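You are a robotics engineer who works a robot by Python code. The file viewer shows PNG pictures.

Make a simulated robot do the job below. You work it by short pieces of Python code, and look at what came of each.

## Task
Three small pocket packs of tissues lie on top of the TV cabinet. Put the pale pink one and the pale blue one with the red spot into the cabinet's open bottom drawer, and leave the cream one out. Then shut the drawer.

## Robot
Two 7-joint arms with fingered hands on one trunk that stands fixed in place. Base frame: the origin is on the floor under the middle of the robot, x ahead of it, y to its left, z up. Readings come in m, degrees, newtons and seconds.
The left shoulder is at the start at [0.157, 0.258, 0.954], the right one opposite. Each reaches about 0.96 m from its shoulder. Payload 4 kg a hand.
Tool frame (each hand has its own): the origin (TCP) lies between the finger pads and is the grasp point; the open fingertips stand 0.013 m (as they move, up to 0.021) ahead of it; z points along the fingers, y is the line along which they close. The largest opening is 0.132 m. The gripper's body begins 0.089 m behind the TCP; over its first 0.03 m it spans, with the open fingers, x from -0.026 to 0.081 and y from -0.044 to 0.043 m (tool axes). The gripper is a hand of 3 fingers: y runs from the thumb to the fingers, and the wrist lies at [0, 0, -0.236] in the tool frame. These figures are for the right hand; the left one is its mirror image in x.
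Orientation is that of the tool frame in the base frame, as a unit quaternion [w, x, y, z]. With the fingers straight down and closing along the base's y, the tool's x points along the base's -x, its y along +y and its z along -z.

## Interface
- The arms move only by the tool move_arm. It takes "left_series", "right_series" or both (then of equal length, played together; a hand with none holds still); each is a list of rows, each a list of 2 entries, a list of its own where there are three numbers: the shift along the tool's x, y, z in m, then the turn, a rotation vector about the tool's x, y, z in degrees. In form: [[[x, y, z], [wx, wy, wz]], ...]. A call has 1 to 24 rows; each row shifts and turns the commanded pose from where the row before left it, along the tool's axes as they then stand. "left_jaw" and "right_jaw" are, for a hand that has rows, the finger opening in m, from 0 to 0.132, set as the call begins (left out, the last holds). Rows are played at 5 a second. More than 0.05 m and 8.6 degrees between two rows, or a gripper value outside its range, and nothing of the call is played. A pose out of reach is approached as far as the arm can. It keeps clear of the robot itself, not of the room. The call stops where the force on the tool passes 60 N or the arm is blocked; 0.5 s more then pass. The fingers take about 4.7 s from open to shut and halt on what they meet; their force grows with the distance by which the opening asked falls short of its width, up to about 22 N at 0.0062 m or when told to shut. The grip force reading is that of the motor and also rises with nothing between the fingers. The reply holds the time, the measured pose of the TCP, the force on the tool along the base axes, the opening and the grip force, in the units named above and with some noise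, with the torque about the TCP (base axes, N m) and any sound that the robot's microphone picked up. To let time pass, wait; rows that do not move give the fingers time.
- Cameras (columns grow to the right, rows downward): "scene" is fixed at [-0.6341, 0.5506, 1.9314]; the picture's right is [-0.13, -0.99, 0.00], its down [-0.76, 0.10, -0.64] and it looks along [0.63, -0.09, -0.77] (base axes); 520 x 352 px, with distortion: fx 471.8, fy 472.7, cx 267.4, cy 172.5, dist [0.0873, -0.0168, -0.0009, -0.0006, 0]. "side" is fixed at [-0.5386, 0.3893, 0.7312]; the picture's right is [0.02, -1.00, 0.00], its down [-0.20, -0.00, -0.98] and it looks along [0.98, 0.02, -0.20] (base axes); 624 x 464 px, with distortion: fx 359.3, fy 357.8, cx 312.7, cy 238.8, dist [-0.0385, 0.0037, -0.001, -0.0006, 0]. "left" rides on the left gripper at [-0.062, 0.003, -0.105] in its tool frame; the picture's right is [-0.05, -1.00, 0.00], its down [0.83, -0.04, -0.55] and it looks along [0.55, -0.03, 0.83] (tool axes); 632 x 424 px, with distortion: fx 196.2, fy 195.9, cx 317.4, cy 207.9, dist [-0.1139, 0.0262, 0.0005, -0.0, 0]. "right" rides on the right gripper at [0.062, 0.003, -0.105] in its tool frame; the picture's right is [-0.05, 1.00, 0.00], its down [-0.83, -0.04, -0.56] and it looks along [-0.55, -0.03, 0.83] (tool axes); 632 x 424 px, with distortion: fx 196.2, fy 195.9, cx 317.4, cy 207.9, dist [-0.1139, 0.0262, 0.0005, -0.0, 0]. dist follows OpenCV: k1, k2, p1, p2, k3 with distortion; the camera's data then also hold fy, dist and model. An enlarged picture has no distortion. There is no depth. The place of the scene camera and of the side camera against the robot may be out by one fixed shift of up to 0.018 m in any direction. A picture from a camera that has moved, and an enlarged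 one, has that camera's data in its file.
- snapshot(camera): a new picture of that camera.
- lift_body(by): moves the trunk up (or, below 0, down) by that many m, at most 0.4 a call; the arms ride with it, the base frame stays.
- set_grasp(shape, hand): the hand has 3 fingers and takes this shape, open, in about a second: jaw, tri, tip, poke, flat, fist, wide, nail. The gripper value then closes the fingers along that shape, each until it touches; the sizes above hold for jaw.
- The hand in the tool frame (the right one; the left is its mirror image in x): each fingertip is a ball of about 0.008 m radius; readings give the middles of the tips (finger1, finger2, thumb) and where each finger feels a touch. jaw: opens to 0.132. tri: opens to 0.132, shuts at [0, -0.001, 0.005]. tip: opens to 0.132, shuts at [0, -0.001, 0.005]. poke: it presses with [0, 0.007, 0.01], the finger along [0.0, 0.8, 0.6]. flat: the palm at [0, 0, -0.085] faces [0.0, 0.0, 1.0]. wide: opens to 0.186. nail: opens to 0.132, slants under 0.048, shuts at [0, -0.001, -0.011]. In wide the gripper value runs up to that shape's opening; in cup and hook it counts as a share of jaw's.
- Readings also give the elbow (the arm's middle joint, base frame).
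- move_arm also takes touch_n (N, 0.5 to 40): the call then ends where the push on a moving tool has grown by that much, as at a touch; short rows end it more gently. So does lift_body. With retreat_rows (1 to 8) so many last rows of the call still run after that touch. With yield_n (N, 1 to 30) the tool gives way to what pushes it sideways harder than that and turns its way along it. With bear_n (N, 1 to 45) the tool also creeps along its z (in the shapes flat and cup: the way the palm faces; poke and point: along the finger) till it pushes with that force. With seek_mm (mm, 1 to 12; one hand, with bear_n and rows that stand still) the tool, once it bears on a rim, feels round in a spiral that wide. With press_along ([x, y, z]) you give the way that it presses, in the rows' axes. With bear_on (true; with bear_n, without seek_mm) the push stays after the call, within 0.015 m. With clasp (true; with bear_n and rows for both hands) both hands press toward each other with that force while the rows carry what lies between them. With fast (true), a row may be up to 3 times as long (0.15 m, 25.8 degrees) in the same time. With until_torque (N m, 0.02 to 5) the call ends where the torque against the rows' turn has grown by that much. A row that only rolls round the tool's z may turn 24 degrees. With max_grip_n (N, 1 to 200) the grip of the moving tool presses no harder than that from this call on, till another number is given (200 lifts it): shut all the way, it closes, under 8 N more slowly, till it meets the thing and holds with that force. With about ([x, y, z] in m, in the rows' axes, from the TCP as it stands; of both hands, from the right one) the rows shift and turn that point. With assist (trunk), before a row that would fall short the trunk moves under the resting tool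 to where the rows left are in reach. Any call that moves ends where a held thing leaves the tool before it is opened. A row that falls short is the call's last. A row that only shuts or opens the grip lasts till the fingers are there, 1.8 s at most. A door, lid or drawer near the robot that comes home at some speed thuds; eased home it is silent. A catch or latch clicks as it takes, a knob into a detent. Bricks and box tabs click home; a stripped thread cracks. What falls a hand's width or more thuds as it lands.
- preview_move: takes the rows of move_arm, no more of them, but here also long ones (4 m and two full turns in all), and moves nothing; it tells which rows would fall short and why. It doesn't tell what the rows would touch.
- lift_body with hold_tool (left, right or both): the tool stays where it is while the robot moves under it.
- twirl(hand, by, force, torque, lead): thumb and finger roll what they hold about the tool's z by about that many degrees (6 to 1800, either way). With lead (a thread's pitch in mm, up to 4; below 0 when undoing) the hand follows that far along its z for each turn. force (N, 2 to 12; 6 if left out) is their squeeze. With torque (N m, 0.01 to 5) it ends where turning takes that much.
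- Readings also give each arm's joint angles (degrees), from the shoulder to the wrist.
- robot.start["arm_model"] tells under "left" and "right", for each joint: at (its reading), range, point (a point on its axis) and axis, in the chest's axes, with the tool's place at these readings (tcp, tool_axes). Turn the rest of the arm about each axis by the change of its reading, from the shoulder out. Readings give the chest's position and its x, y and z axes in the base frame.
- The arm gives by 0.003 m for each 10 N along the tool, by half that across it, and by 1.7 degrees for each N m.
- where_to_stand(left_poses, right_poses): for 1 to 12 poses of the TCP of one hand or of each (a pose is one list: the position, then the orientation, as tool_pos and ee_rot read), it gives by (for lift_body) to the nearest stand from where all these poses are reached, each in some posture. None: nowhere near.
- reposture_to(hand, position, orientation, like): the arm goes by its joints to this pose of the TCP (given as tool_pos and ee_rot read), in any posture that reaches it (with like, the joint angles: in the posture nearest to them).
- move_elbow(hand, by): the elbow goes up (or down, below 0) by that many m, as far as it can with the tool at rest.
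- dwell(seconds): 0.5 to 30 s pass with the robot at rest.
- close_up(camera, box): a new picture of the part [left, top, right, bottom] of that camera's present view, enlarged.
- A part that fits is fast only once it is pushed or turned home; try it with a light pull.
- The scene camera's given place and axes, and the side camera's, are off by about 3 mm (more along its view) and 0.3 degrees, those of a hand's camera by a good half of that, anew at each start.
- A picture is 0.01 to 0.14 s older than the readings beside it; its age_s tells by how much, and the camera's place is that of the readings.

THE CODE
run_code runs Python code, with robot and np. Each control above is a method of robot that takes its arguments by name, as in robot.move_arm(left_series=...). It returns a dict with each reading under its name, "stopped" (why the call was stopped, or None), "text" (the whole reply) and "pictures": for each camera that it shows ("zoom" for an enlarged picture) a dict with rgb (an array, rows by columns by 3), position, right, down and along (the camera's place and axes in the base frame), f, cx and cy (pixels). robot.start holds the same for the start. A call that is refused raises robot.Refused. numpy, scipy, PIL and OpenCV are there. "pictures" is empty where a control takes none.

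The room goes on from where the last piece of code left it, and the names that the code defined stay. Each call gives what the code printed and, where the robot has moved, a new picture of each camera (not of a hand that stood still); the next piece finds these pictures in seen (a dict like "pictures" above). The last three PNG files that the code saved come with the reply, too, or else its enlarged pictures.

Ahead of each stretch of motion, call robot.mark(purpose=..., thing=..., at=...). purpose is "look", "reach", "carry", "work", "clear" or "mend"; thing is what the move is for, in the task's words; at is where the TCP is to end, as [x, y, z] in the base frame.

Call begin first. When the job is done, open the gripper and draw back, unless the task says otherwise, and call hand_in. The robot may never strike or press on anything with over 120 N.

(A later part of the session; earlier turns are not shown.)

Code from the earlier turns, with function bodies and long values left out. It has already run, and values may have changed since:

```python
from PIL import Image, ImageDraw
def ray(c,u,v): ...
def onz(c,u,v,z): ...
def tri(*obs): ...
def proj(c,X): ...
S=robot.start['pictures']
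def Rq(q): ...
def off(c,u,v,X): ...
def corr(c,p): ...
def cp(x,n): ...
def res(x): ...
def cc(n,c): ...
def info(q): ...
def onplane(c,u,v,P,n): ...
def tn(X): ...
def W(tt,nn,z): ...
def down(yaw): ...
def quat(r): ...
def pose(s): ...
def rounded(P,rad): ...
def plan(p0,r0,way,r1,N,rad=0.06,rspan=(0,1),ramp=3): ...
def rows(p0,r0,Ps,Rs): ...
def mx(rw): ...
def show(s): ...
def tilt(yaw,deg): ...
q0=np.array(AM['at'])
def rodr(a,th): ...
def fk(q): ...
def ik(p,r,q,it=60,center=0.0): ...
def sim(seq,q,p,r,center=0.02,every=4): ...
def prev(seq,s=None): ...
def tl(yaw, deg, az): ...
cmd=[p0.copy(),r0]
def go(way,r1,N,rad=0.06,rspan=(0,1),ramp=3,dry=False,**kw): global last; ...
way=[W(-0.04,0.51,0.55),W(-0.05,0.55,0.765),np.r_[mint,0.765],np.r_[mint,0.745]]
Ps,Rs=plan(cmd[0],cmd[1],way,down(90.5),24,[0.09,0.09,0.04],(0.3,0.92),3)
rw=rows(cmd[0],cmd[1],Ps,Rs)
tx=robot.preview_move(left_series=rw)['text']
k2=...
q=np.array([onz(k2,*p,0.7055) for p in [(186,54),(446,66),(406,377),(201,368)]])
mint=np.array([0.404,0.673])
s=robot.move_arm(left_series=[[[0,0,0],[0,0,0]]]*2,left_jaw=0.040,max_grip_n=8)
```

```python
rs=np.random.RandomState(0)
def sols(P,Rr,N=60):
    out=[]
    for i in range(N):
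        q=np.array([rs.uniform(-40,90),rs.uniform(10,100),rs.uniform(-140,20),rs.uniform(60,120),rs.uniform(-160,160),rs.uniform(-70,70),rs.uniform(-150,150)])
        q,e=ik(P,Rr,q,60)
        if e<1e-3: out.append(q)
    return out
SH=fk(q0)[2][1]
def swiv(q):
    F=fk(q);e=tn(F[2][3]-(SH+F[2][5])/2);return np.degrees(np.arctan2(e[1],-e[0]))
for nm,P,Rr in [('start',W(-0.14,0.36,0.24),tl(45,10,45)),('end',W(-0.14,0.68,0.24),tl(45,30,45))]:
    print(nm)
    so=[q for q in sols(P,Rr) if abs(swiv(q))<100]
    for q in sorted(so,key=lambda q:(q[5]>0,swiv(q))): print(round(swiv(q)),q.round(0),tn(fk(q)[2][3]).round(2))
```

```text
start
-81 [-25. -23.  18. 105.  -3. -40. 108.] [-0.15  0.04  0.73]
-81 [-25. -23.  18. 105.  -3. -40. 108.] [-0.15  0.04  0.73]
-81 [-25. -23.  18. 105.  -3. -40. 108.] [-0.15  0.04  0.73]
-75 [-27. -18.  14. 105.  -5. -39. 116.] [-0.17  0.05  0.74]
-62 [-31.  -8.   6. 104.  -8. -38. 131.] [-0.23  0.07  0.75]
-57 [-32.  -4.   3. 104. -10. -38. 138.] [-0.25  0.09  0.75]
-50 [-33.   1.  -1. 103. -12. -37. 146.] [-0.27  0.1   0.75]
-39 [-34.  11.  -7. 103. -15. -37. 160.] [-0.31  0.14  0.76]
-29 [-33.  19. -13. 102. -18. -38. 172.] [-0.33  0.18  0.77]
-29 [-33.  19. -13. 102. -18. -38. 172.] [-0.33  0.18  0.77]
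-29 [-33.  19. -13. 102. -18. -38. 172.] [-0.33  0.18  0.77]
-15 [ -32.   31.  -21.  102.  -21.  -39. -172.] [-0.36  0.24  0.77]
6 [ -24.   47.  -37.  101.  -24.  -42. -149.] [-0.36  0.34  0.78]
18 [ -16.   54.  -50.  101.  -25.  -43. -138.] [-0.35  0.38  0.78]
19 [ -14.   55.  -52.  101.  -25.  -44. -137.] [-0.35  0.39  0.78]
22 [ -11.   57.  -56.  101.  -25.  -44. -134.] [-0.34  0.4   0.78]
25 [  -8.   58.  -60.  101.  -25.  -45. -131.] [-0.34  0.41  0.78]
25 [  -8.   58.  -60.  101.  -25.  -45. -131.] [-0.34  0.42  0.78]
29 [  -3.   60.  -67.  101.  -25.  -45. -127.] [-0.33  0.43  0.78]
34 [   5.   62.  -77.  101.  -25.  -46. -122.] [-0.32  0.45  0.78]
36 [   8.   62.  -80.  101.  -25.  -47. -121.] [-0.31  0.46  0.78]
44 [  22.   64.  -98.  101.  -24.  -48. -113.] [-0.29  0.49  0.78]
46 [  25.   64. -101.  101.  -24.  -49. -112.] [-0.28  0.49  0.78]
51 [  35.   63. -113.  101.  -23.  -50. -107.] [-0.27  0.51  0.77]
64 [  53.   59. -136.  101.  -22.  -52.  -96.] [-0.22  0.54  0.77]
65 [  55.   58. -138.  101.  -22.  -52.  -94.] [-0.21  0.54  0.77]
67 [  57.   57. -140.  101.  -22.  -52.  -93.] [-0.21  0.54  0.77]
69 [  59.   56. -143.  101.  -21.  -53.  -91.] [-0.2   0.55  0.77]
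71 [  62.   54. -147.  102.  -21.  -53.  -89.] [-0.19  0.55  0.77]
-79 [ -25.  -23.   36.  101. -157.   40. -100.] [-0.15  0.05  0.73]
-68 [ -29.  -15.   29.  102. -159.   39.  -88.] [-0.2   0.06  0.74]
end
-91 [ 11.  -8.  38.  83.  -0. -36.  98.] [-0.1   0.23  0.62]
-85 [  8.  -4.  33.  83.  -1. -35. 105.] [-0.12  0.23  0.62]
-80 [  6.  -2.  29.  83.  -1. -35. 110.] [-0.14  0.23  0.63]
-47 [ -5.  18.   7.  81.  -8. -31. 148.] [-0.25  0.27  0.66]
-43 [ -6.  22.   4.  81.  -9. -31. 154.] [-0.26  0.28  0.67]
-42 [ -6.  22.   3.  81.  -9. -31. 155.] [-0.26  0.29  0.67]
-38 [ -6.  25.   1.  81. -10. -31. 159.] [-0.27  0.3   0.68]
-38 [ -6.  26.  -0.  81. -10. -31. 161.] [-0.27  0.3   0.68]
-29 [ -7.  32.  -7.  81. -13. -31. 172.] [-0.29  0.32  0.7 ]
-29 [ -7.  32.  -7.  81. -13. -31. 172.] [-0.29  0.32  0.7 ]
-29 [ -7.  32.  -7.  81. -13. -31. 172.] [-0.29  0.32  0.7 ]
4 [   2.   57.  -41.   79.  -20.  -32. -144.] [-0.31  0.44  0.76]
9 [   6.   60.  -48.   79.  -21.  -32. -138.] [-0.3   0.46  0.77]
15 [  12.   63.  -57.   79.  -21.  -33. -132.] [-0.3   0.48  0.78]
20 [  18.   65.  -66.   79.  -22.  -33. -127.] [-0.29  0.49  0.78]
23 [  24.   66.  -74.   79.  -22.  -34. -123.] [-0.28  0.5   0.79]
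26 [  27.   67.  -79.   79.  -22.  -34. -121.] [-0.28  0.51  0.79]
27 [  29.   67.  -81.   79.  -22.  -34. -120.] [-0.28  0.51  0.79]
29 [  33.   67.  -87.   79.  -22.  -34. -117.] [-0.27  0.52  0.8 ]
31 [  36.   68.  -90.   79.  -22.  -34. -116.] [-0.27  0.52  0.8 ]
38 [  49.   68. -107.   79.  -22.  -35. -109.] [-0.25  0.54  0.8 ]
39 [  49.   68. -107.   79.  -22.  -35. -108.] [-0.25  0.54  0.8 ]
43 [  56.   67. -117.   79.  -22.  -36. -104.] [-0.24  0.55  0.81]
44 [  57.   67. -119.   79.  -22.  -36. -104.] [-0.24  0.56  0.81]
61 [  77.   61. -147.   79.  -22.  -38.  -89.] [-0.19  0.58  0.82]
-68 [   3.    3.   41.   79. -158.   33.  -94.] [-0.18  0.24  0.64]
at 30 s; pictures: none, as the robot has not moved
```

```python
qc=np.array(s['left_joint angles'])
def chain(tp,az1,d1_,tpush):
    return [(cmd[0]+[0,0,0.045],down(90.8)),(W(-0.09,0.56,0.745),down(80)),(W(-0.11,0.51,0.55),down(62)),(W(tp,0.51,0.30),down(45)),(W(tp,0.51,0.138),down(45)),
      (W(tp,0.51,0.18),down(45)),(W(tp,0.49,0.32),tl(45,d1_,az1)),(W(tpush,0.36,0.32),tl(45,18,25)),(W(tpush,0.36,0.24),tl(45,18,45)),(W(tpush,0.68,0.24),tl(45,35,45))]
for tp in (-0.15,-0.18,-0.21):
    for az1,d1_ in ((-45,20),(-20,20),(10,18),(-45,28)):
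        print(tp,az1,d1_,prev(chain(tp,az1,d1_,-0.13),s)[:150])
sim(chain(-0.18,-45,20,-0.13),qc,*cmd,every=2)
```

```text
-0.15 -45 20 every row is in reach
-0.15 -20 20 left hand would fall short: row 9, 10 (row 9: the arm would meet the robot's body; short by 0.019 m and 2.0 degrees; another posture of the arm reache
-0.15 10 18 left hand would fall short: row 9, 10 (row 9: the arm would meet the robot's body; short by 0.019 m and 2.0 degrees; another posture of the arm reache
-0.15 -45 28 every row is in reach
-0.18 -45 20 every row is in reach
-0.18 -20 20 left hand would fall short: row 9, 10 (row 9: the arm would meet the robot's body; short by 0.019 m and 2.0 degrees; another posture of the arm reache
-0.18 10 18 left hand would fall short: row 9, 10 (row 9: the arm would meet the robot's body; short by 0.019 m and 2.0 degrees; another posture of the arm reache
-0.18 -45 28 every row is in reach
-0.21 -45 20 every row is in reach
-0.21 -20 20 every row is in reach
-0.21 10 18 every row is in reach
-0.21 -45 28 every row is in reach
* [-0.19  0.76  0.74] [ 65. 124. -62.  96. -65.  70. -24.] 0.0 elb [-0.35  0.44  1.09] wr [-0.19  0.76  0.98]
  [-0.16  0.69  0.74] [ 68. 131. -64. 111. -66.  67. -20.] 0.0 elb [-0.35  0.4   1.11] wr [-0.16  0.69  0.98]
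  [-0.12  0.63  0.74] [ 72. 136. -64. 125. -69.  66. -15.] 0.0 elb [-0.36  0.37  1.12] wr [-0.12  0.63  0.98]
* [-0.09  0.56  0.74] [ 76. 139. -64. 137. -71.  67.  -8.] 0.0 elb [-0.37  0.35  1.12] wr [-0.09  0.56  0.98]
  [-0.1   0.54  0.68] [ 75. 135. -74. 139. -82.  59. -10.] 0.0 elb [-0.37  0.37  1.11] wr [-0.1   0.54  0.92]
  [-0.1   0.53  0.61] [ 71. 129. -82. 139. -94.  50.  -9.] 0.0 elb [-0.36  0.41  1.09] wr [-0.1   0.53  0.85]
* [-0.11  0.51  0.55] [  66.  120.  -88.  136. -106.   43.   -5.] 0.0 elb [-0.35  0.45  1.06] wr [-0.11  0.51  0.79]
  [-0.13  0.51  0.48] [  62.  110.  -93.  127. -116.   36.   -3.] 0.0 elb [-0.34  0.49  1.02] wr [-0.13  0.51  0.71]
  [-0.15  0.51  0.41] [  58.  100.  -97.  117. -124.   30.   -2.] 0.0 elb [-0.32  0.52  0.97] wr [-0.15  0.51  0.64]
  [-0.17  0.51  0.34] [  54.   89.  -99.  105. -129.   24.   -1.] 0.0 elb [-0.3   0.54  0.92] wr [-0.17  0.51  0.57]
* [-0.18  0.51  0.3 ] [  51.   84.  -99.   98. -130.   20.   -2.] 0.0 elb [-0.29  0.55  0.89] wr [-0.18  0.51  0.54]
  [-0.18  0.51  0.24] [  47.   74.  -98.   85. -129.   16.   -3.] 0.0 elb [-0.27  0.55  0.83] wr [-0.18  0.51  0.47]
  [-0.18  0.51  0.17] [  46.   62. -102.   68. -116.   10.  -13.] 0.0 elb [-0.23  0.54  0.78] wr [-0.18  0.51  0.41]
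* [-0.18  0.51  0.14] [  47.   55. -112.   58.  -85.    2.  -37.] 0.001 elb [-0.21  0.53  0.75] wr [-0.18  0.51  0.37]
* [-0.18  0.51  0.18] [  45.   64. -100.   71. -119.   11.  -11.] 0.0 elb [-0.24  0.54  0.78] wr [-0.18  0.51  0.42]
  [-0.18  0.5   0.25] [  41.   77.  -96.   85. -122.    1.  -11.] 0.0 elb [-0.29  0.54  0.85] wr [-0.22  0.5   0.48]
* [-0.18  0.49  0.32] [  44.   88. -102.   95. -129.  -10.   -5.] 0.0 elb [-0.31  0.54  0.91] wr [-0.26  0.49  0.54]
  [-0.16  0.43  0.32] [  30.   83. -103.  107.  -53.  -32.  -86.] 0.0 elb [-0.31  0.53  0.88] wr [-0.21  0.39  0.55]
* [-0.13  0.36  0.32] [  24.   71. -104.  113.  -38.  -59. -105.] 0.0 elb [-0.3   0.5   0.82] wr [-0.15  0.29  0.54]
  [-0.13  0.36  0.27] [  23.   63. -101.  104.  -31.  -59. -108.] 0.0 elb [-0.29  0.49  0.77] wr [-0.14  0.29  0.49]
* [-0.13  0.36  0.24] [  23.   59. -100.   99.  -28.  -59. -110.] 0.0 elb [-0.28  0.48  0.75] wr [-0.13  0.29  0.46]
  [-0.13  0.43  0.24] [  25.   63.  -97.   97.  -27.  -55. -111.] 0.0 elb [-0.28  0.49  0.77] wr [-0.13  0.34  0.46]
  [-0.13  0.5   0.24] [  27.   65.  -94.   94.  -26.  -52. -112.] 0.0 elb [-0.28  0.5   0.78] wr [-0.13  0.4   0.45]
  [-0.13  0.57  0.24] [  29.   66.  -91.   89.  -26.  -47. -113.] 0.0 elb [-0.28  0.51  0.79] wr [-0.13  0.46  0.45]
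  [-0.13  0.64  0.24] [  32.   66.  -89.   82.  -26.  -43. -114.] 0.0 elb [-0.27  0.52  0.79] wr [-0.13  0.52  0.44]
* [-0.13  0.68  0.24] [  33.   65.  -88.   78.  -26.  -40. -114.] 0.0 elb [-0.27  0.52  0.78] wr [-0.13  0.54  0.43]
at 30 s; pictures: scene, side
```

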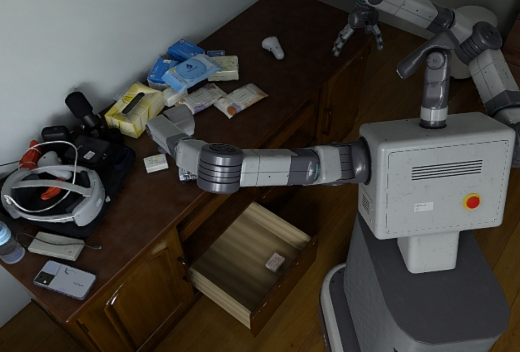

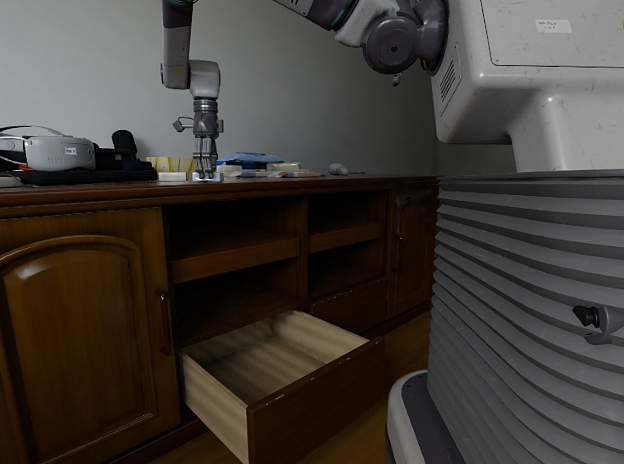

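```python
P2=W(-0.18,0.51,0.138)
way=[cmd[0]+[0,0,0.05],W(-0.09,0.55,0.748),W(-0.11,0.505,0.55),W(-0.18,0.505,0.29),W(-0.18,0.51,0.175)]
kw=dict(rad=[0.025,0.08,0.09,0.08],rspan=(0.1,0.8),ramp=3)
Ps,Rs=plan(cmd[0],cmd[1],way,down(45),24,**kw)
rw=rows(cmd[0],cmd[1],Ps,Rs);tx=robot.preview_move(left_series=rw)['text'];print(mx(rw),tx);print([tn(p).round(3) for p in Ps[:10]])
if 'every row' in tx:
    robot.mark(purpose='carry',thing='pale blue pack of tissues with the red spot',at=P2.tolist())
    s=go(way,down(45),24,**kw);print(s['stopped'],s['left_tool_pos'],s['left_gripper_width'],s['left_joint angles'])
    if not s['stopped']:
        s=go([P2],down(45),4,ramp=2);show(s)
```

```text
(np.float64(0.03903163145417156), np.float64(3.0533333333333426)) every row is in reach
left fingertips at the last pose, as now bent (base frame): [[0.227, 0.514, 0.172], [0.21, 0.497, 0.172], [0.253, 0.47, 0.173]]
[array([-0.191,  0.761,  0.71 ]), array([-0.191,  0.761,  0.732]), array([-0.18 ,  0.738,  0.749]), array([-0.163,  0.702,  0.749]), array([-0.146,  0.667,  0.749]), array([-0.129,  0.632,  0.748]), array([-0.113,  0.597,  0.745]), array([-0.101,  0.564,  0.729]), array([-0.096,  0.541,  0.698]), array([-0.099,  0.53 ,  0.661])]
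None [0.2348, 0.4895, 0.1768] 0.0343 [50.8, 63.3, -107.3, 70.9, -123.3, 9.7, -3.7]
stopped None
time_s 37.3
left_tool_pos [0.2355, 0.4883, 0.1393]
left_ee_rot [-0.001, -0.381, 0.924, -0.001]
left_wrist_force [1.1, -0.6, 0.1]
left_ft_torque [-0.01, 0.04, -0.02]
left_gripper_width 0.0343
left_grasp_force 0.6
left_shape jaw
left_fingertips [[-0.0112, 0.0247, 0.0051], [0.0112, 0.0254, 0.0048], [0.0005, -0.0264, 0.0047]]
left_joint angles [57.1, 53.3, -125.5, 59.0, -102.5, 0.3, -12.4]
left_elbow [0.2529, 0.5165, 0.7493]
left joints allow a turn about the tool's z of [230.0, -360.0]
trunk travel left (down, up) [-0.033, 0.429]
chest position [0.127, 0.0025, 0.9691]
chest axes [[0.8903, -0.001, -0.4554], [0.0, 1.0, -0.0021], [0.4554, 0.0019, 0.8903]]
at 38 s; pictures: scene, left, side
```

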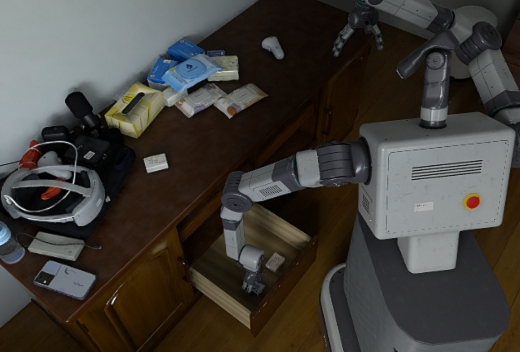

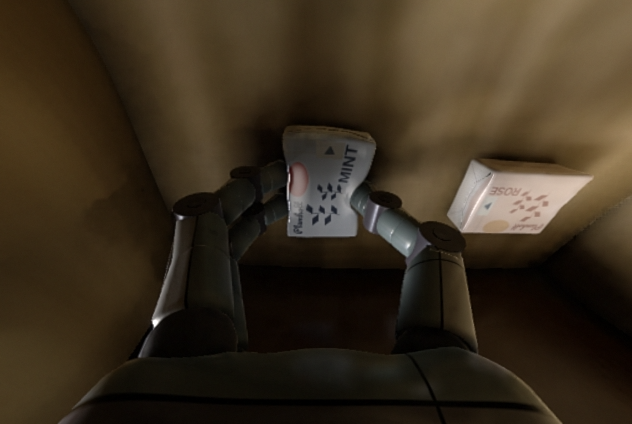

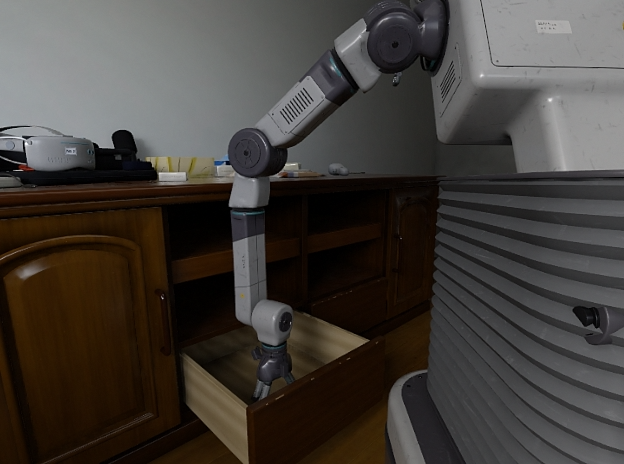

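```python
robot.mark(purpose='clear',thing='pale blue pack of tissues with the red spot',at=W(-0.18,0.49,0.30).tolist())
s=robot.move_arm(left_series=[[[0,0,0],[0,0,0]]],left_jaw=0.072);print(s['left_gripper_width'],s['left_joint angles'])
qc=np.array(s['left_joint angles'])
TP=-0.16
Ra=tl(45,28,-35);Rb=tl(45,18,45);Rc=tl(45,35,45)
Pa,Rsa=plan(cmd[0],cmd[1],[W(-0.18,0.51,0.22),W(-0.18,0.49,0.30)],Ra,7,0.04,ramp=2)
Pb,Rsb=plan(Pa[-1],Ra,[W(-0.17,0.43,0.325),W(TP,0.355,0.32),W(TP,0.36,0.24)],Rb,11,0.04,ramp=2)
Pc,Rsc=plan(Pb[-1],Rb,[W(TP,0.68,0.24)],Rc,5,0.04,ramp=0)
sq=[(P[i],Rr[i]) for P,Rr in ((Pa,Rsa),(Pb,Rsb),(Pc,Rsc)) for i in range(len(P))]
print(prev(sq,s))
q=sim(sq,qc,*cmd,every=100)
```

```text
0.072 [55.1, 54.2, -122.5, 59.0, -98.2, 0.6, -18.6]
every row is in reach
* [-0.18  0.51  0.15] [  54.   56. -121.   61.  -99.   -1.  -19.] 0.0 elb [-0.2   0.54  0.76] wr [-0.19  0.51  0.39]
* [-0.18  0.51  0.17] [  51.   62. -115.   67. -101.   -4.  -23.] 0.0 elb [-0.23  0.54  0.78] wr [-0.21  0.51  0.41]
* [-0.18  0.51  0.2 ] [  50.   68. -114.   73. -104.   -9.  -22.] 0.0 elb [-0.25  0.54  0.81] wr [-0.23  0.5   0.44]
* [-0.18  0.51  0.23] [  50.   73. -113.   78. -108.  -14.  -21.] 0.0 elb [-0.27  0.54  0.83] wr [-0.25  0.49  0.46]
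* [-0.18  0.5   0.26] [  48.   77. -112.   82. -110.  -20.  -21.] 0.0 elb [-0.28  0.54  0.85] wr [-0.27  0.48  0.48]
* [-0.18  0.49  0.29] [  46.   80. -111.   85. -112.  -25.  -20.] 0.0 elb [-0.29  0.54  0.87] wr [-0.28  0.47  0.5 ]
* [-0.18  0.49  0.3 ] [  44.   82. -110.   86. -114.  -28.  -20.] 0.0 elb [-0.3   0.54  0.88] wr [-0.29  0.47  0.51]
* [-0.18  0.48  0.3 ] [  41.   83. -108.   89. -109.  -27.  -26.] 0.0 elb [-0.3   0.54  0.88] wr [-0.28  0.46  0.51]
* [-0.18  0.47  0.31] [  37.   83. -106.   93.  -98.  -27.  -38.] 0.0 elb [-0.31  0.53  0.88] wr [-0.27  0.44  0.52]
* [-0.17  0.45  0.32] [  33.   84. -105.   97.  -83.  -29.  -55.] 0.0 elb [-0.31  0.53  0.89] wr [-0.26  0.41  0.54]
* [-0.17  0.42  0.32] [  29.   83. -104.  102.  -70.  -33.  -69.] 0.0 elb [-0.31  0.53  0.88] wr [-0.24  0.39  0.54]
* [-0.17  0.4   0.32] [  27.   81. -104.  106.  -60.  -39.  -80.] 0.0 elb [-0.31  0.52  0.87] wr [-0.23  0.36  0.55]
* [-0.16  0.38  0.32] [  24.   79. -104.  108.  -53.  -45.  -89.] 0.0 elb [-0.31  0.52  0.86] wr [-0.21  0.33  0.55]
* [-0.16  0.36  0.31] [  22.   74. -104.  108.  -47.  -50.  -95.] 0.0 elb [-0.31  0.51  0.83] wr [-0.2   0.31  0.54]
* [-0.16  0.36  0.29] [  21.   70. -102.  105.  -41.  -53.  -99.] 0.0 elb [-0.3   0.5   0.81] wr [-0.19  0.3   0.51]
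* [-0.16  0.36  0.27] [  21.   66. -101.  102.  -37.  -55. -103.] 0.0 elb [-0.3   0.49  0.79] wr [-0.17  0.29  0.49]
* [-0.16  0.36  0.25] [  20.   63. -100.   99.  -33.  -56. -105.] 0.0 elb [-0.29  0.48  0.77] wr [-0.16  0.29  0.47]
* [-0.16  0.36  0.24] [  20.   61.  -99.   97.  -32.  -57. -107.] 0.0 elb [-0.29  0.47  0.76] wr [-0.16  0.29  0.46]
* [-0.16  0.42  0.24] [  21.   64.  -96.   96.  -31.  -54. -108.] 0.0 elb [-0.29  0.49  0.78] wr [-0.16  0.34  0.46]
* [-0.16  0.49  0.24] [  23.   67.  -93.   93.  -30.  -50. -108.] 0.0 elb [-0.29  0.5   0.79] wr [-0.16  0.39  0.45]
* [-0.16  0.55  0.24] [  25.   68.  -90.   89.  -30.  -47. -109.] 0.0 elb [-0.29  0.5   0.8 ] wr [-0.16  0.44  0.45]
* [-0.16  0.62  0.24] [  27.   68.  -88.   83.  -30.  -43. -110.] 0.0 elb [-0.28  0.51  0.8 ] wr [-0.16  0.49  0.44]
* [-0.16  0.68  0.24] [  30.   67.  -86.   76.  -30.  -38. -109.] 0.0 elb [-0.28  0.51  0.79] wr [-0.16  0.54  0.43]
at 40 s; pictures: scene, left, side
```

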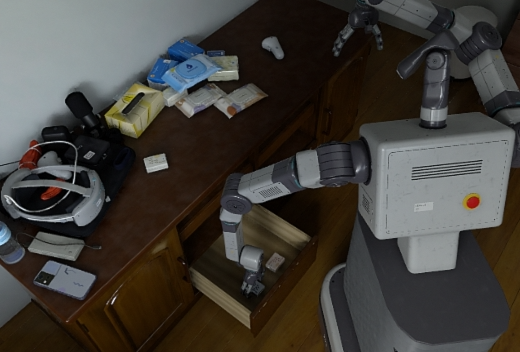

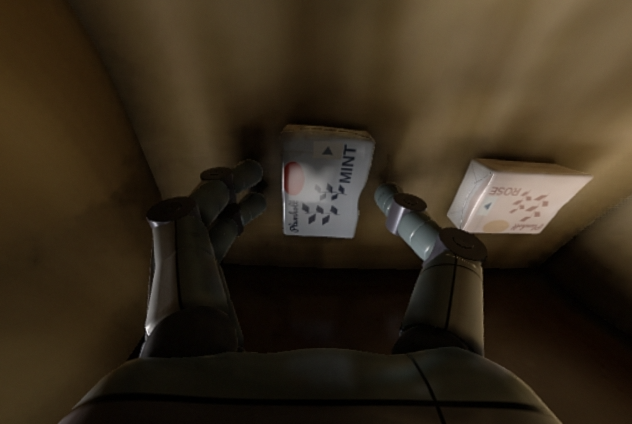

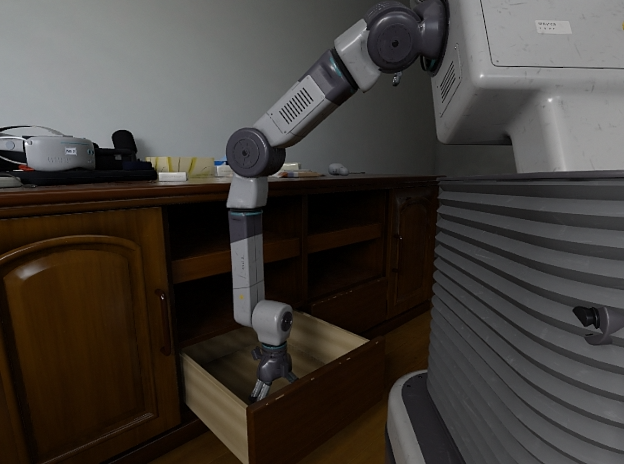

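```python
s=go([W(-0.18,0.51,0.22),W(-0.18,0.49,0.305)],Ra,7,rad=0.04,ramp=2);show(s)
```

```text
stopped None
time_s 42.1
left_tool_pos [0.2198, 0.4732, 0.3052]
left_ee_rot [0.129, -0.37, 0.897, -0.205]
left_wrist_force [0.4, -0.3, 0.0]
left_ft_torque [-0.02, 0.01, -0.01]
left_gripper_width 0.0718
left_grasp_force 0.1
left_shape jaw
left_fingertips [[-0.0123, 0.0435, 0.0055], [0.0123, 0.0427, 0.0067], [-0.0008, -0.0452, 0.0041]]
left_joint angles [30.0, 84.2, -93.5, 88.7, -116.6, -26.3, -19.3]
left_elbow [0.1578, 0.5942, 0.8859]
left joints allow a turn about the tool's z of [150.0, -190.0]
trunk travel left (down, up) [-0.032, 0.429]
chest position [0.1274, 0.0039, 0.969]
chest axes [[0.8896, -0.0011, -0.4567], [0.0, 1.0, -0.0025], [0.4567, 0.0022, 0.8896]]
at 42 s; pictures: scene, left, side
```

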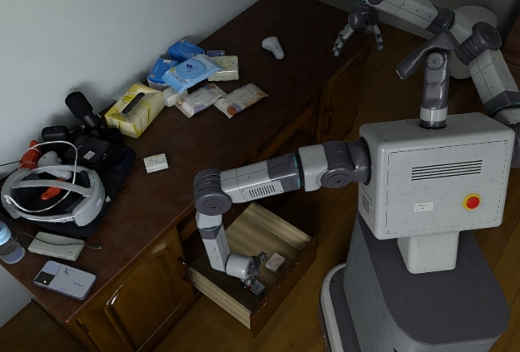

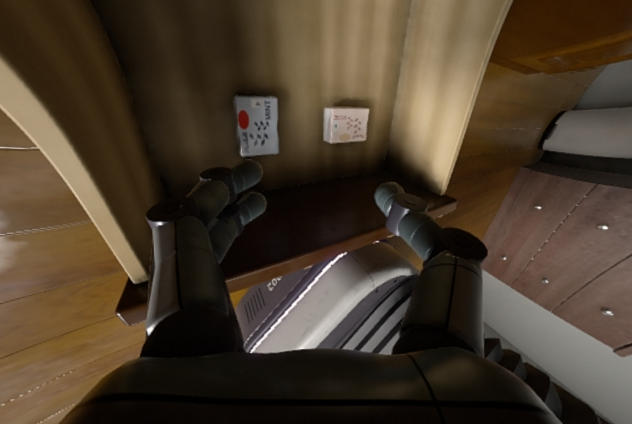

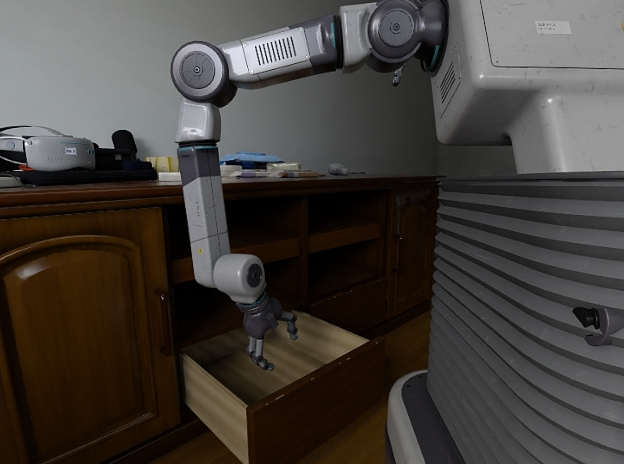

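```python
way=[W(-0.175,0.45,0.335),W(TP,0.352,0.33),W(TP,0.358,0.238)]
Pb,Rsb=plan(cmd[0],cmd[1],way,Rb,12,0.04,ramp=2)
Pc,Rsc=plan(Pb[-1],Rb,[W(TP,0.69,0.238)],Rc,8,0.04,ramp=0)
tx=prev([(P[i],Rr[i]) for P,Rr in ((Pb,Rsb),(Pc,Rsc)) for i in range(len(P))],s);print(tx)
if 'every row' in tx:
    robot.mark(purpose='reach',thing='bottom drawer',at=way[-1].tolist())
    s=go(way,Rb,12,rad=0.04,ramp=2,left_jaw=0.0);show(s);print(tn(s['left_tool_pos']))
    e1=robot.close_up(camera='side',box=[240,280,440,440])['pictures']['zoom']
```

```text
every row is in reach
stopped None
time_s 45.0
left_tool_pos [0.1414, 0.365, 0.2397]
left_ee_rot [0.147, -0.375, 0.914, 0.06]
left_wrist_force [-0.4, -0.1, -0.3]
left_ft_torque [0.02, 0.02, 0.01]
left_gripper_width 0.0
left_grasp_force 5.4
left_shape jaw
left_fingertips [[-0.0128, 0.0043, 0.0047], [0.012, 0.0034, 0.0054], [0.0, -0.0055, 0.0037]]
left_joint angles [19.9, 60.9, -99.5, 97.5, -32.1, -57.5, -106.3]
left_elbow [0.1286, 0.5402, 0.7623]
left joints allow a turn about the tool's z of [80.0, -360.0]
trunk travel left (down, up) [-0.032, 0.429]
chest position [0.1256, 0.0021, 0.9712]
chest axes [[0.8911, -0.0008, -0.4539], [0.0, 1.0, -0.0018], [0.4539, 0.0016, 0.8911]]
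[-0.1585  0.3579  0.2397]
at 45 s; pictures: scene, left, side, 082_zoom.png
```

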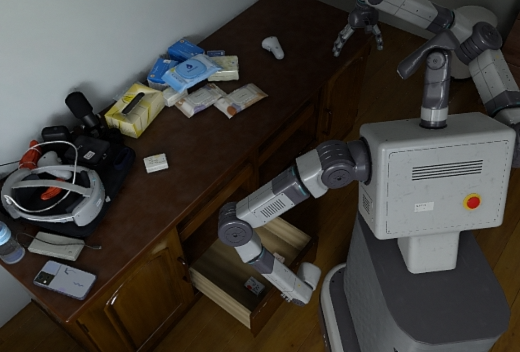

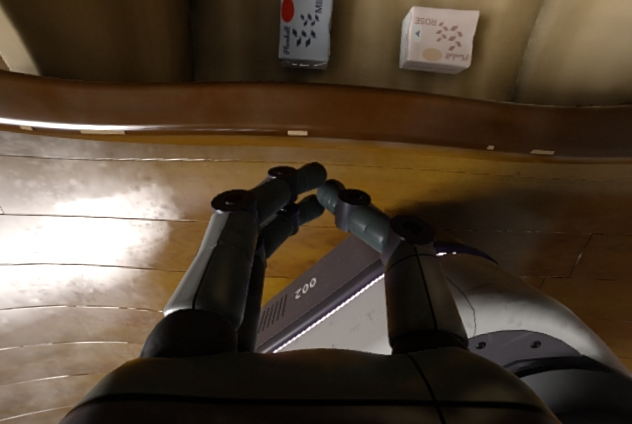

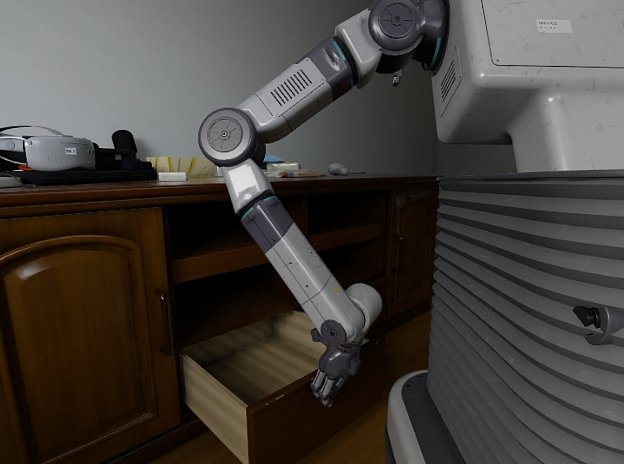

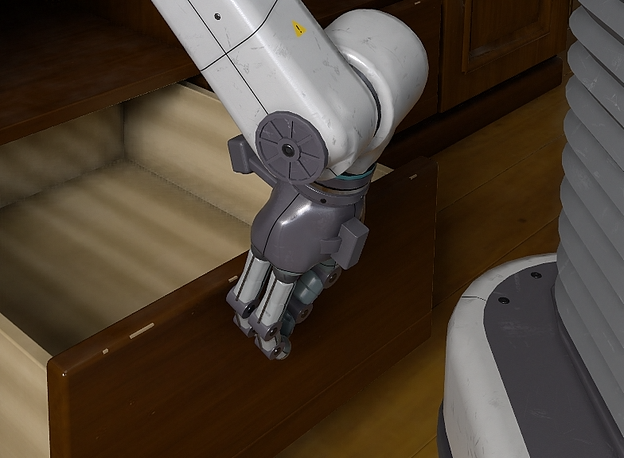

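```python
robot.mark(purpose='work',thing='bottom drawer',at=W(TP,0.672,0.238).tolist())
s=go([W(TP,0.64,0.236)],Rc,24,ramp=4);show(s);print(tn(s['left_tool_pos']),tn(s['left_wrist_force']),tn(s['left_elbow']))
e2=robot.close_up(camera='side',box=[160,260,360,420])['pictures']['zoom']
```

```text
stopped None
time_s 50.1
left_tool_pos [0.3384, 0.5626, 0.2368]
left_ee_rot [0.275, -0.366, 0.882, 0.115]
left_wrist_force [-3.4, -2.6, -1.9]
left_ft_torque [-0.03, 0.04, 0.02]
left_gripper_width 0.0
left_grasp_force 3.0
left_shape jaw
left_fingertips [[-0.0122, 0.0032, 0.0058], [0.012, 0.0034, 0.0054], [-0.0001, -0.0068, 0.0032]]
left_touch [[-0.0137, 0.0005, 0.0124], None, None]
left_joint angles [30.0, 66.8, -90.1, 80.8, -30.9, -44.2, -107.4]
left_elbow [0.1654, 0.5593, 0.79]
left joints allow a turn about the tool's z of [70.0, -360.0]
trunk travel left (down, up) [-0.032, 0.429]
chest position [0.1259, 0.0025, 0.9711]
chest axes [[0.8909, -0.001, -0.4541], [0.0, 1.0, -0.0023], [0.4541, 0.002, 0.8909]]
[-0.1592  0.6369  0.2368] [-0.561  -4.2433 -1.9   ] [-0.2791  0.5121  0.79  ]
at 50 s; pictures: scene, left, side, 085_zoom.png
```

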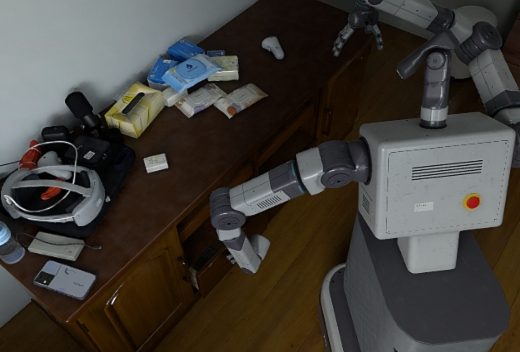

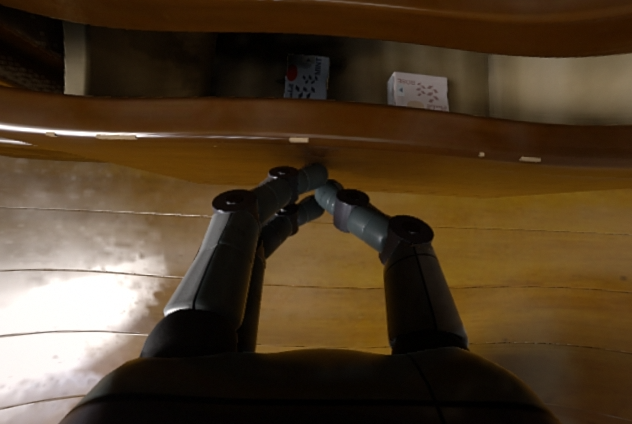

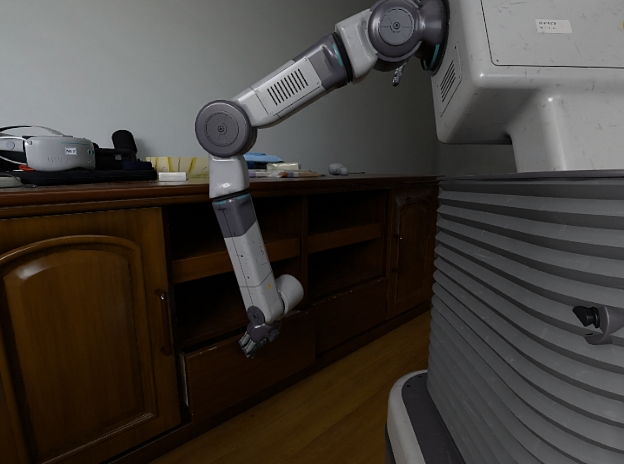

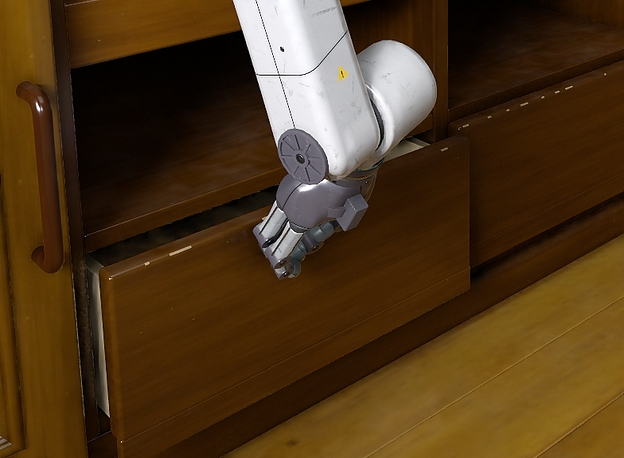

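```python
s=go([W(TP,0.688,0.236)],Rc,16,ramp=0,touch_n=8);show(s);print(tn(s['left_tool_pos']),tn(s['left_wrist_force']))
e3=robot.close_up(camera='side',box=[160,260,360,420])['pictures']['zoom']
```

```text
stopped stopped in row 14 (left hand): the force on the tool changed by as much as was asked; the commanded pose now lies on the row's line, as far along as the tool got
time_s 53.5
left_tool_pos [0.3611, 0.5862, 0.2373]
left_ee_rot [0.272, -0.365, 0.883, 0.115]
left_wrist_force [-2.9, -1.5, -1.1]
left_ft_torque [-0.04, 0.04, 0.05]
left_gripper_width 0.0
left_grasp_force 2.9
left_shape jaw
left_fingertips [[-0.0122, 0.0032, 0.0058], [0.012, 0.0034, 0.0054], [-0.0001, -0.0068, 0.0032]]
left_touch [[-0.0134, 0.0009, 0.011], None, None]
left_joint angles [31.6, 67.1, -89.1, 77.7, -29.9, -39.7, -108.6]
left_elbow [0.1715, 0.5581, 0.7939]
left joints allow a turn about the tool's z of [70.0, -360.0]
trunk travel left (down, up) [-0.033, 0.429]
chest position [0.1261, 0.0025, 0.9712]
chest axes [[0.8909, -0.0013, -0.4542], [0.0003, 1.0, -0.0023], [0.4542, 0.0019, 0.8909]]
heard thud
stopped in row 14 (left hand) the force on the tool changed by as much as was asked; the commanded pose now lies on the row's line, as far along as the tool got
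[-0.1599  0.6697  0.2373] [-0.9865 -3.1124 -1.1   ]
at 53 s; pictures: scene, left, side, 088_zoom.png
```

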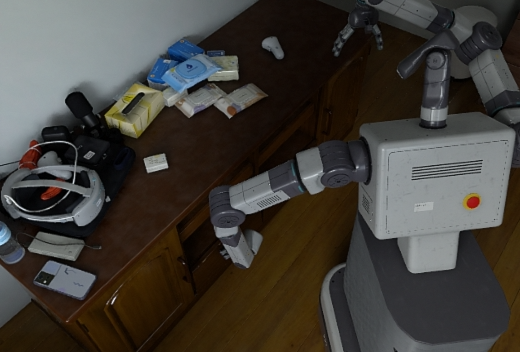

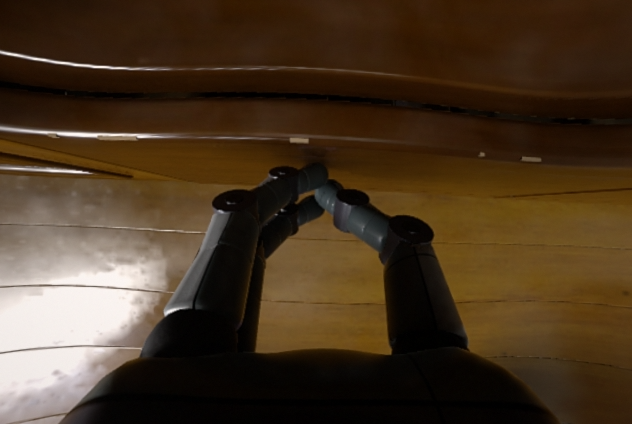

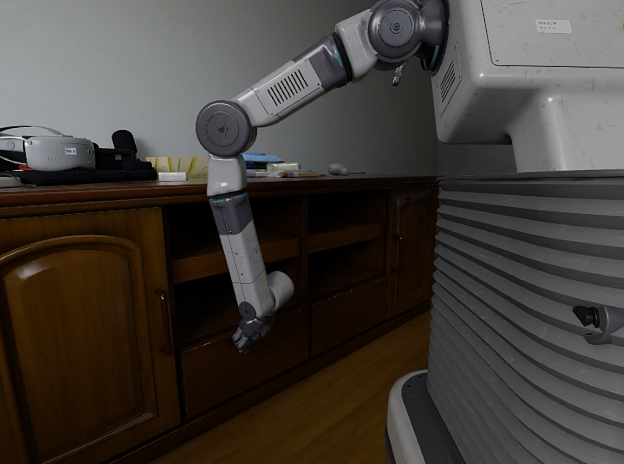

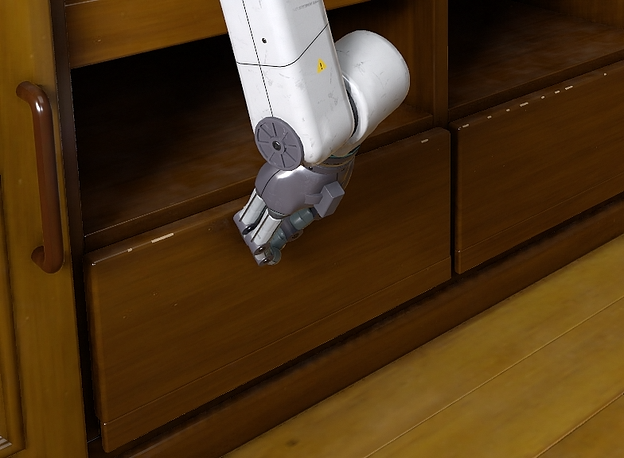

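```python
E3=cc('side',e3)
mine=[tn(onz(E3,*uv,0.2735))[1] for uv in [(162,238),(425,141)]];nb=[tn(onz(E3,*uv,0.2735))[1] for uv in [(464,126),(524,103),(569,87)]];print(mine,nb)
if abs(mine[1]-nb[0])<0.004:
    PE=W(TP,0.50,0.34)
    robot.mark(purpose='clear',thing='bottom drawer',at=PE.tolist())
    s=go([W(TP,0.58,0.25),PE],tl(45,20,45),12,rad=0.06,ramp=2,left_jaw=0.132);show(s)
    e4=robot.close_up(camera='side',box=[160,260,360,420])['pictures']['zoom']
    e5=robot.close_up(camera='scene',box=[125,120,245,200])['pictures']['zoom']
    now=robot.snapshot(camera='scene')['pictures']['scene']
    Image.fromarray(np.vstack([S['scene']['rgb'],now['rgb']])).resize((780,1056)).save('cmp.png')
    Image.fromarray(e4['rgb']).save('e4.png');Image.fromarray(e5['rgb']).save('e5.png')
```

```text
[np.float64(0.6938720084190575), np.float64(0.6940343503920706)] [np.float64(0.6954297236504206), np.float64(0.697617743488578), np.float64(0.6963517066597197)]
stopped None
time_s 56.4
left_tool_pos [0.2403, 0.4657, 0.3382]
left_ee_rot [0.169, -0.376, 0.909, 0.066]
left_wrist_force [-0.3, 0.0, 0.7]
left_ft_torque [0.0, -0.01, 0.03]
left_gripper_width 0.1311
left_grasp_force 0.1
left_shape jaw
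left_fingertips [[-0.0121, 0.0732, 0.0063], [0.012, 0.0745, 0.0062], [-0.0006, -0.0752, 0.0034]]
left_joint angles [23.8, 84.2, -92.8, 114.3, -27.7, -49.2, -112.2]
left_elbow [0.1514, 0.5908, 0.8881]
left joints allow a turn about the tool's z of [60.0, -290.0]
trunk travel left (down, up) [-0.033, 0.429]
chest position [0.1258, 0.0024, 0.9711]
chest axes [[0.891, -0.001, -0.454], [0.0, 1.0, -0.0022], [0.454, 0.0019, 0.891]]
at 56 s; pictures: scene, left, side, cmp.png, e4.png, e5.png
```

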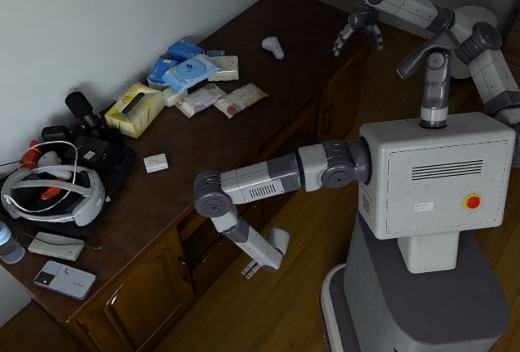

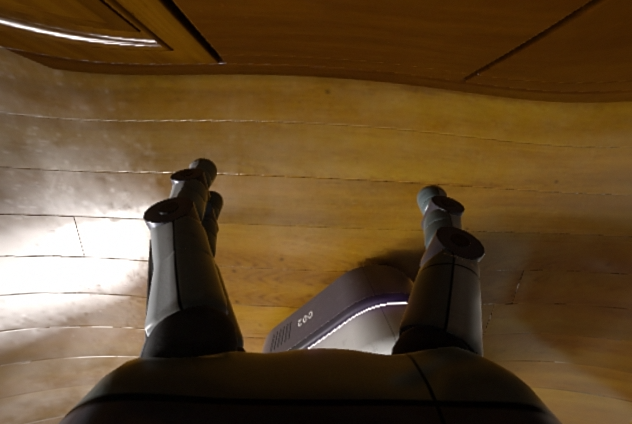

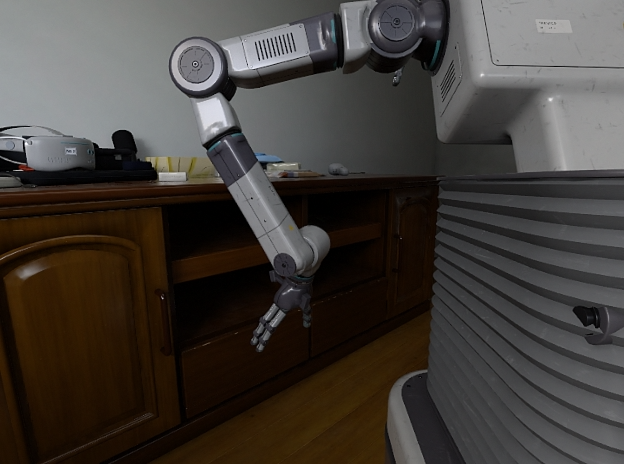

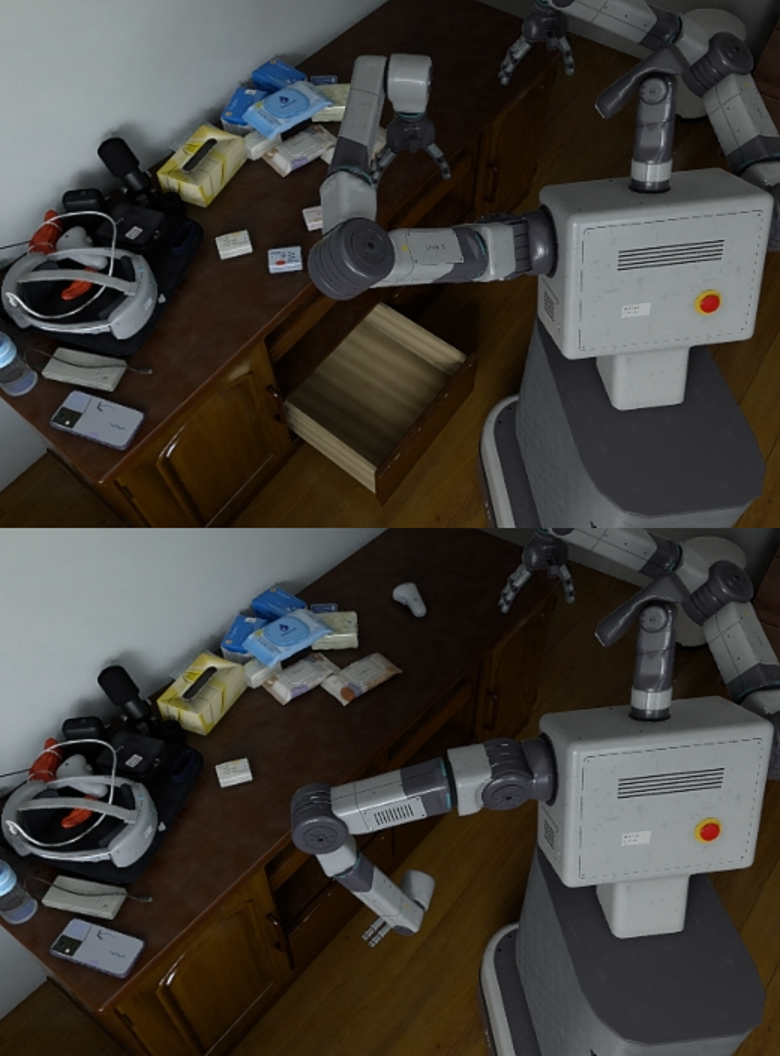

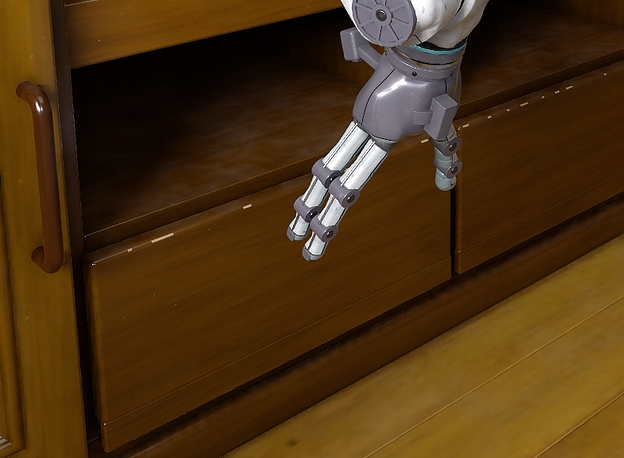

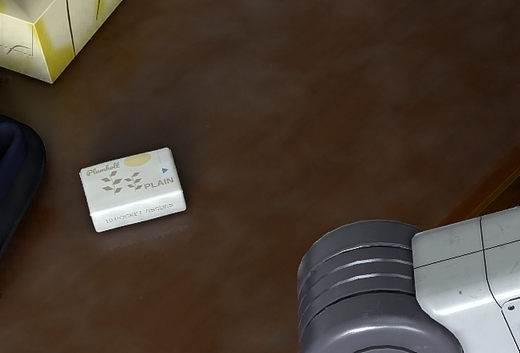

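Request:
hand_in()

```text
Handed in.
```

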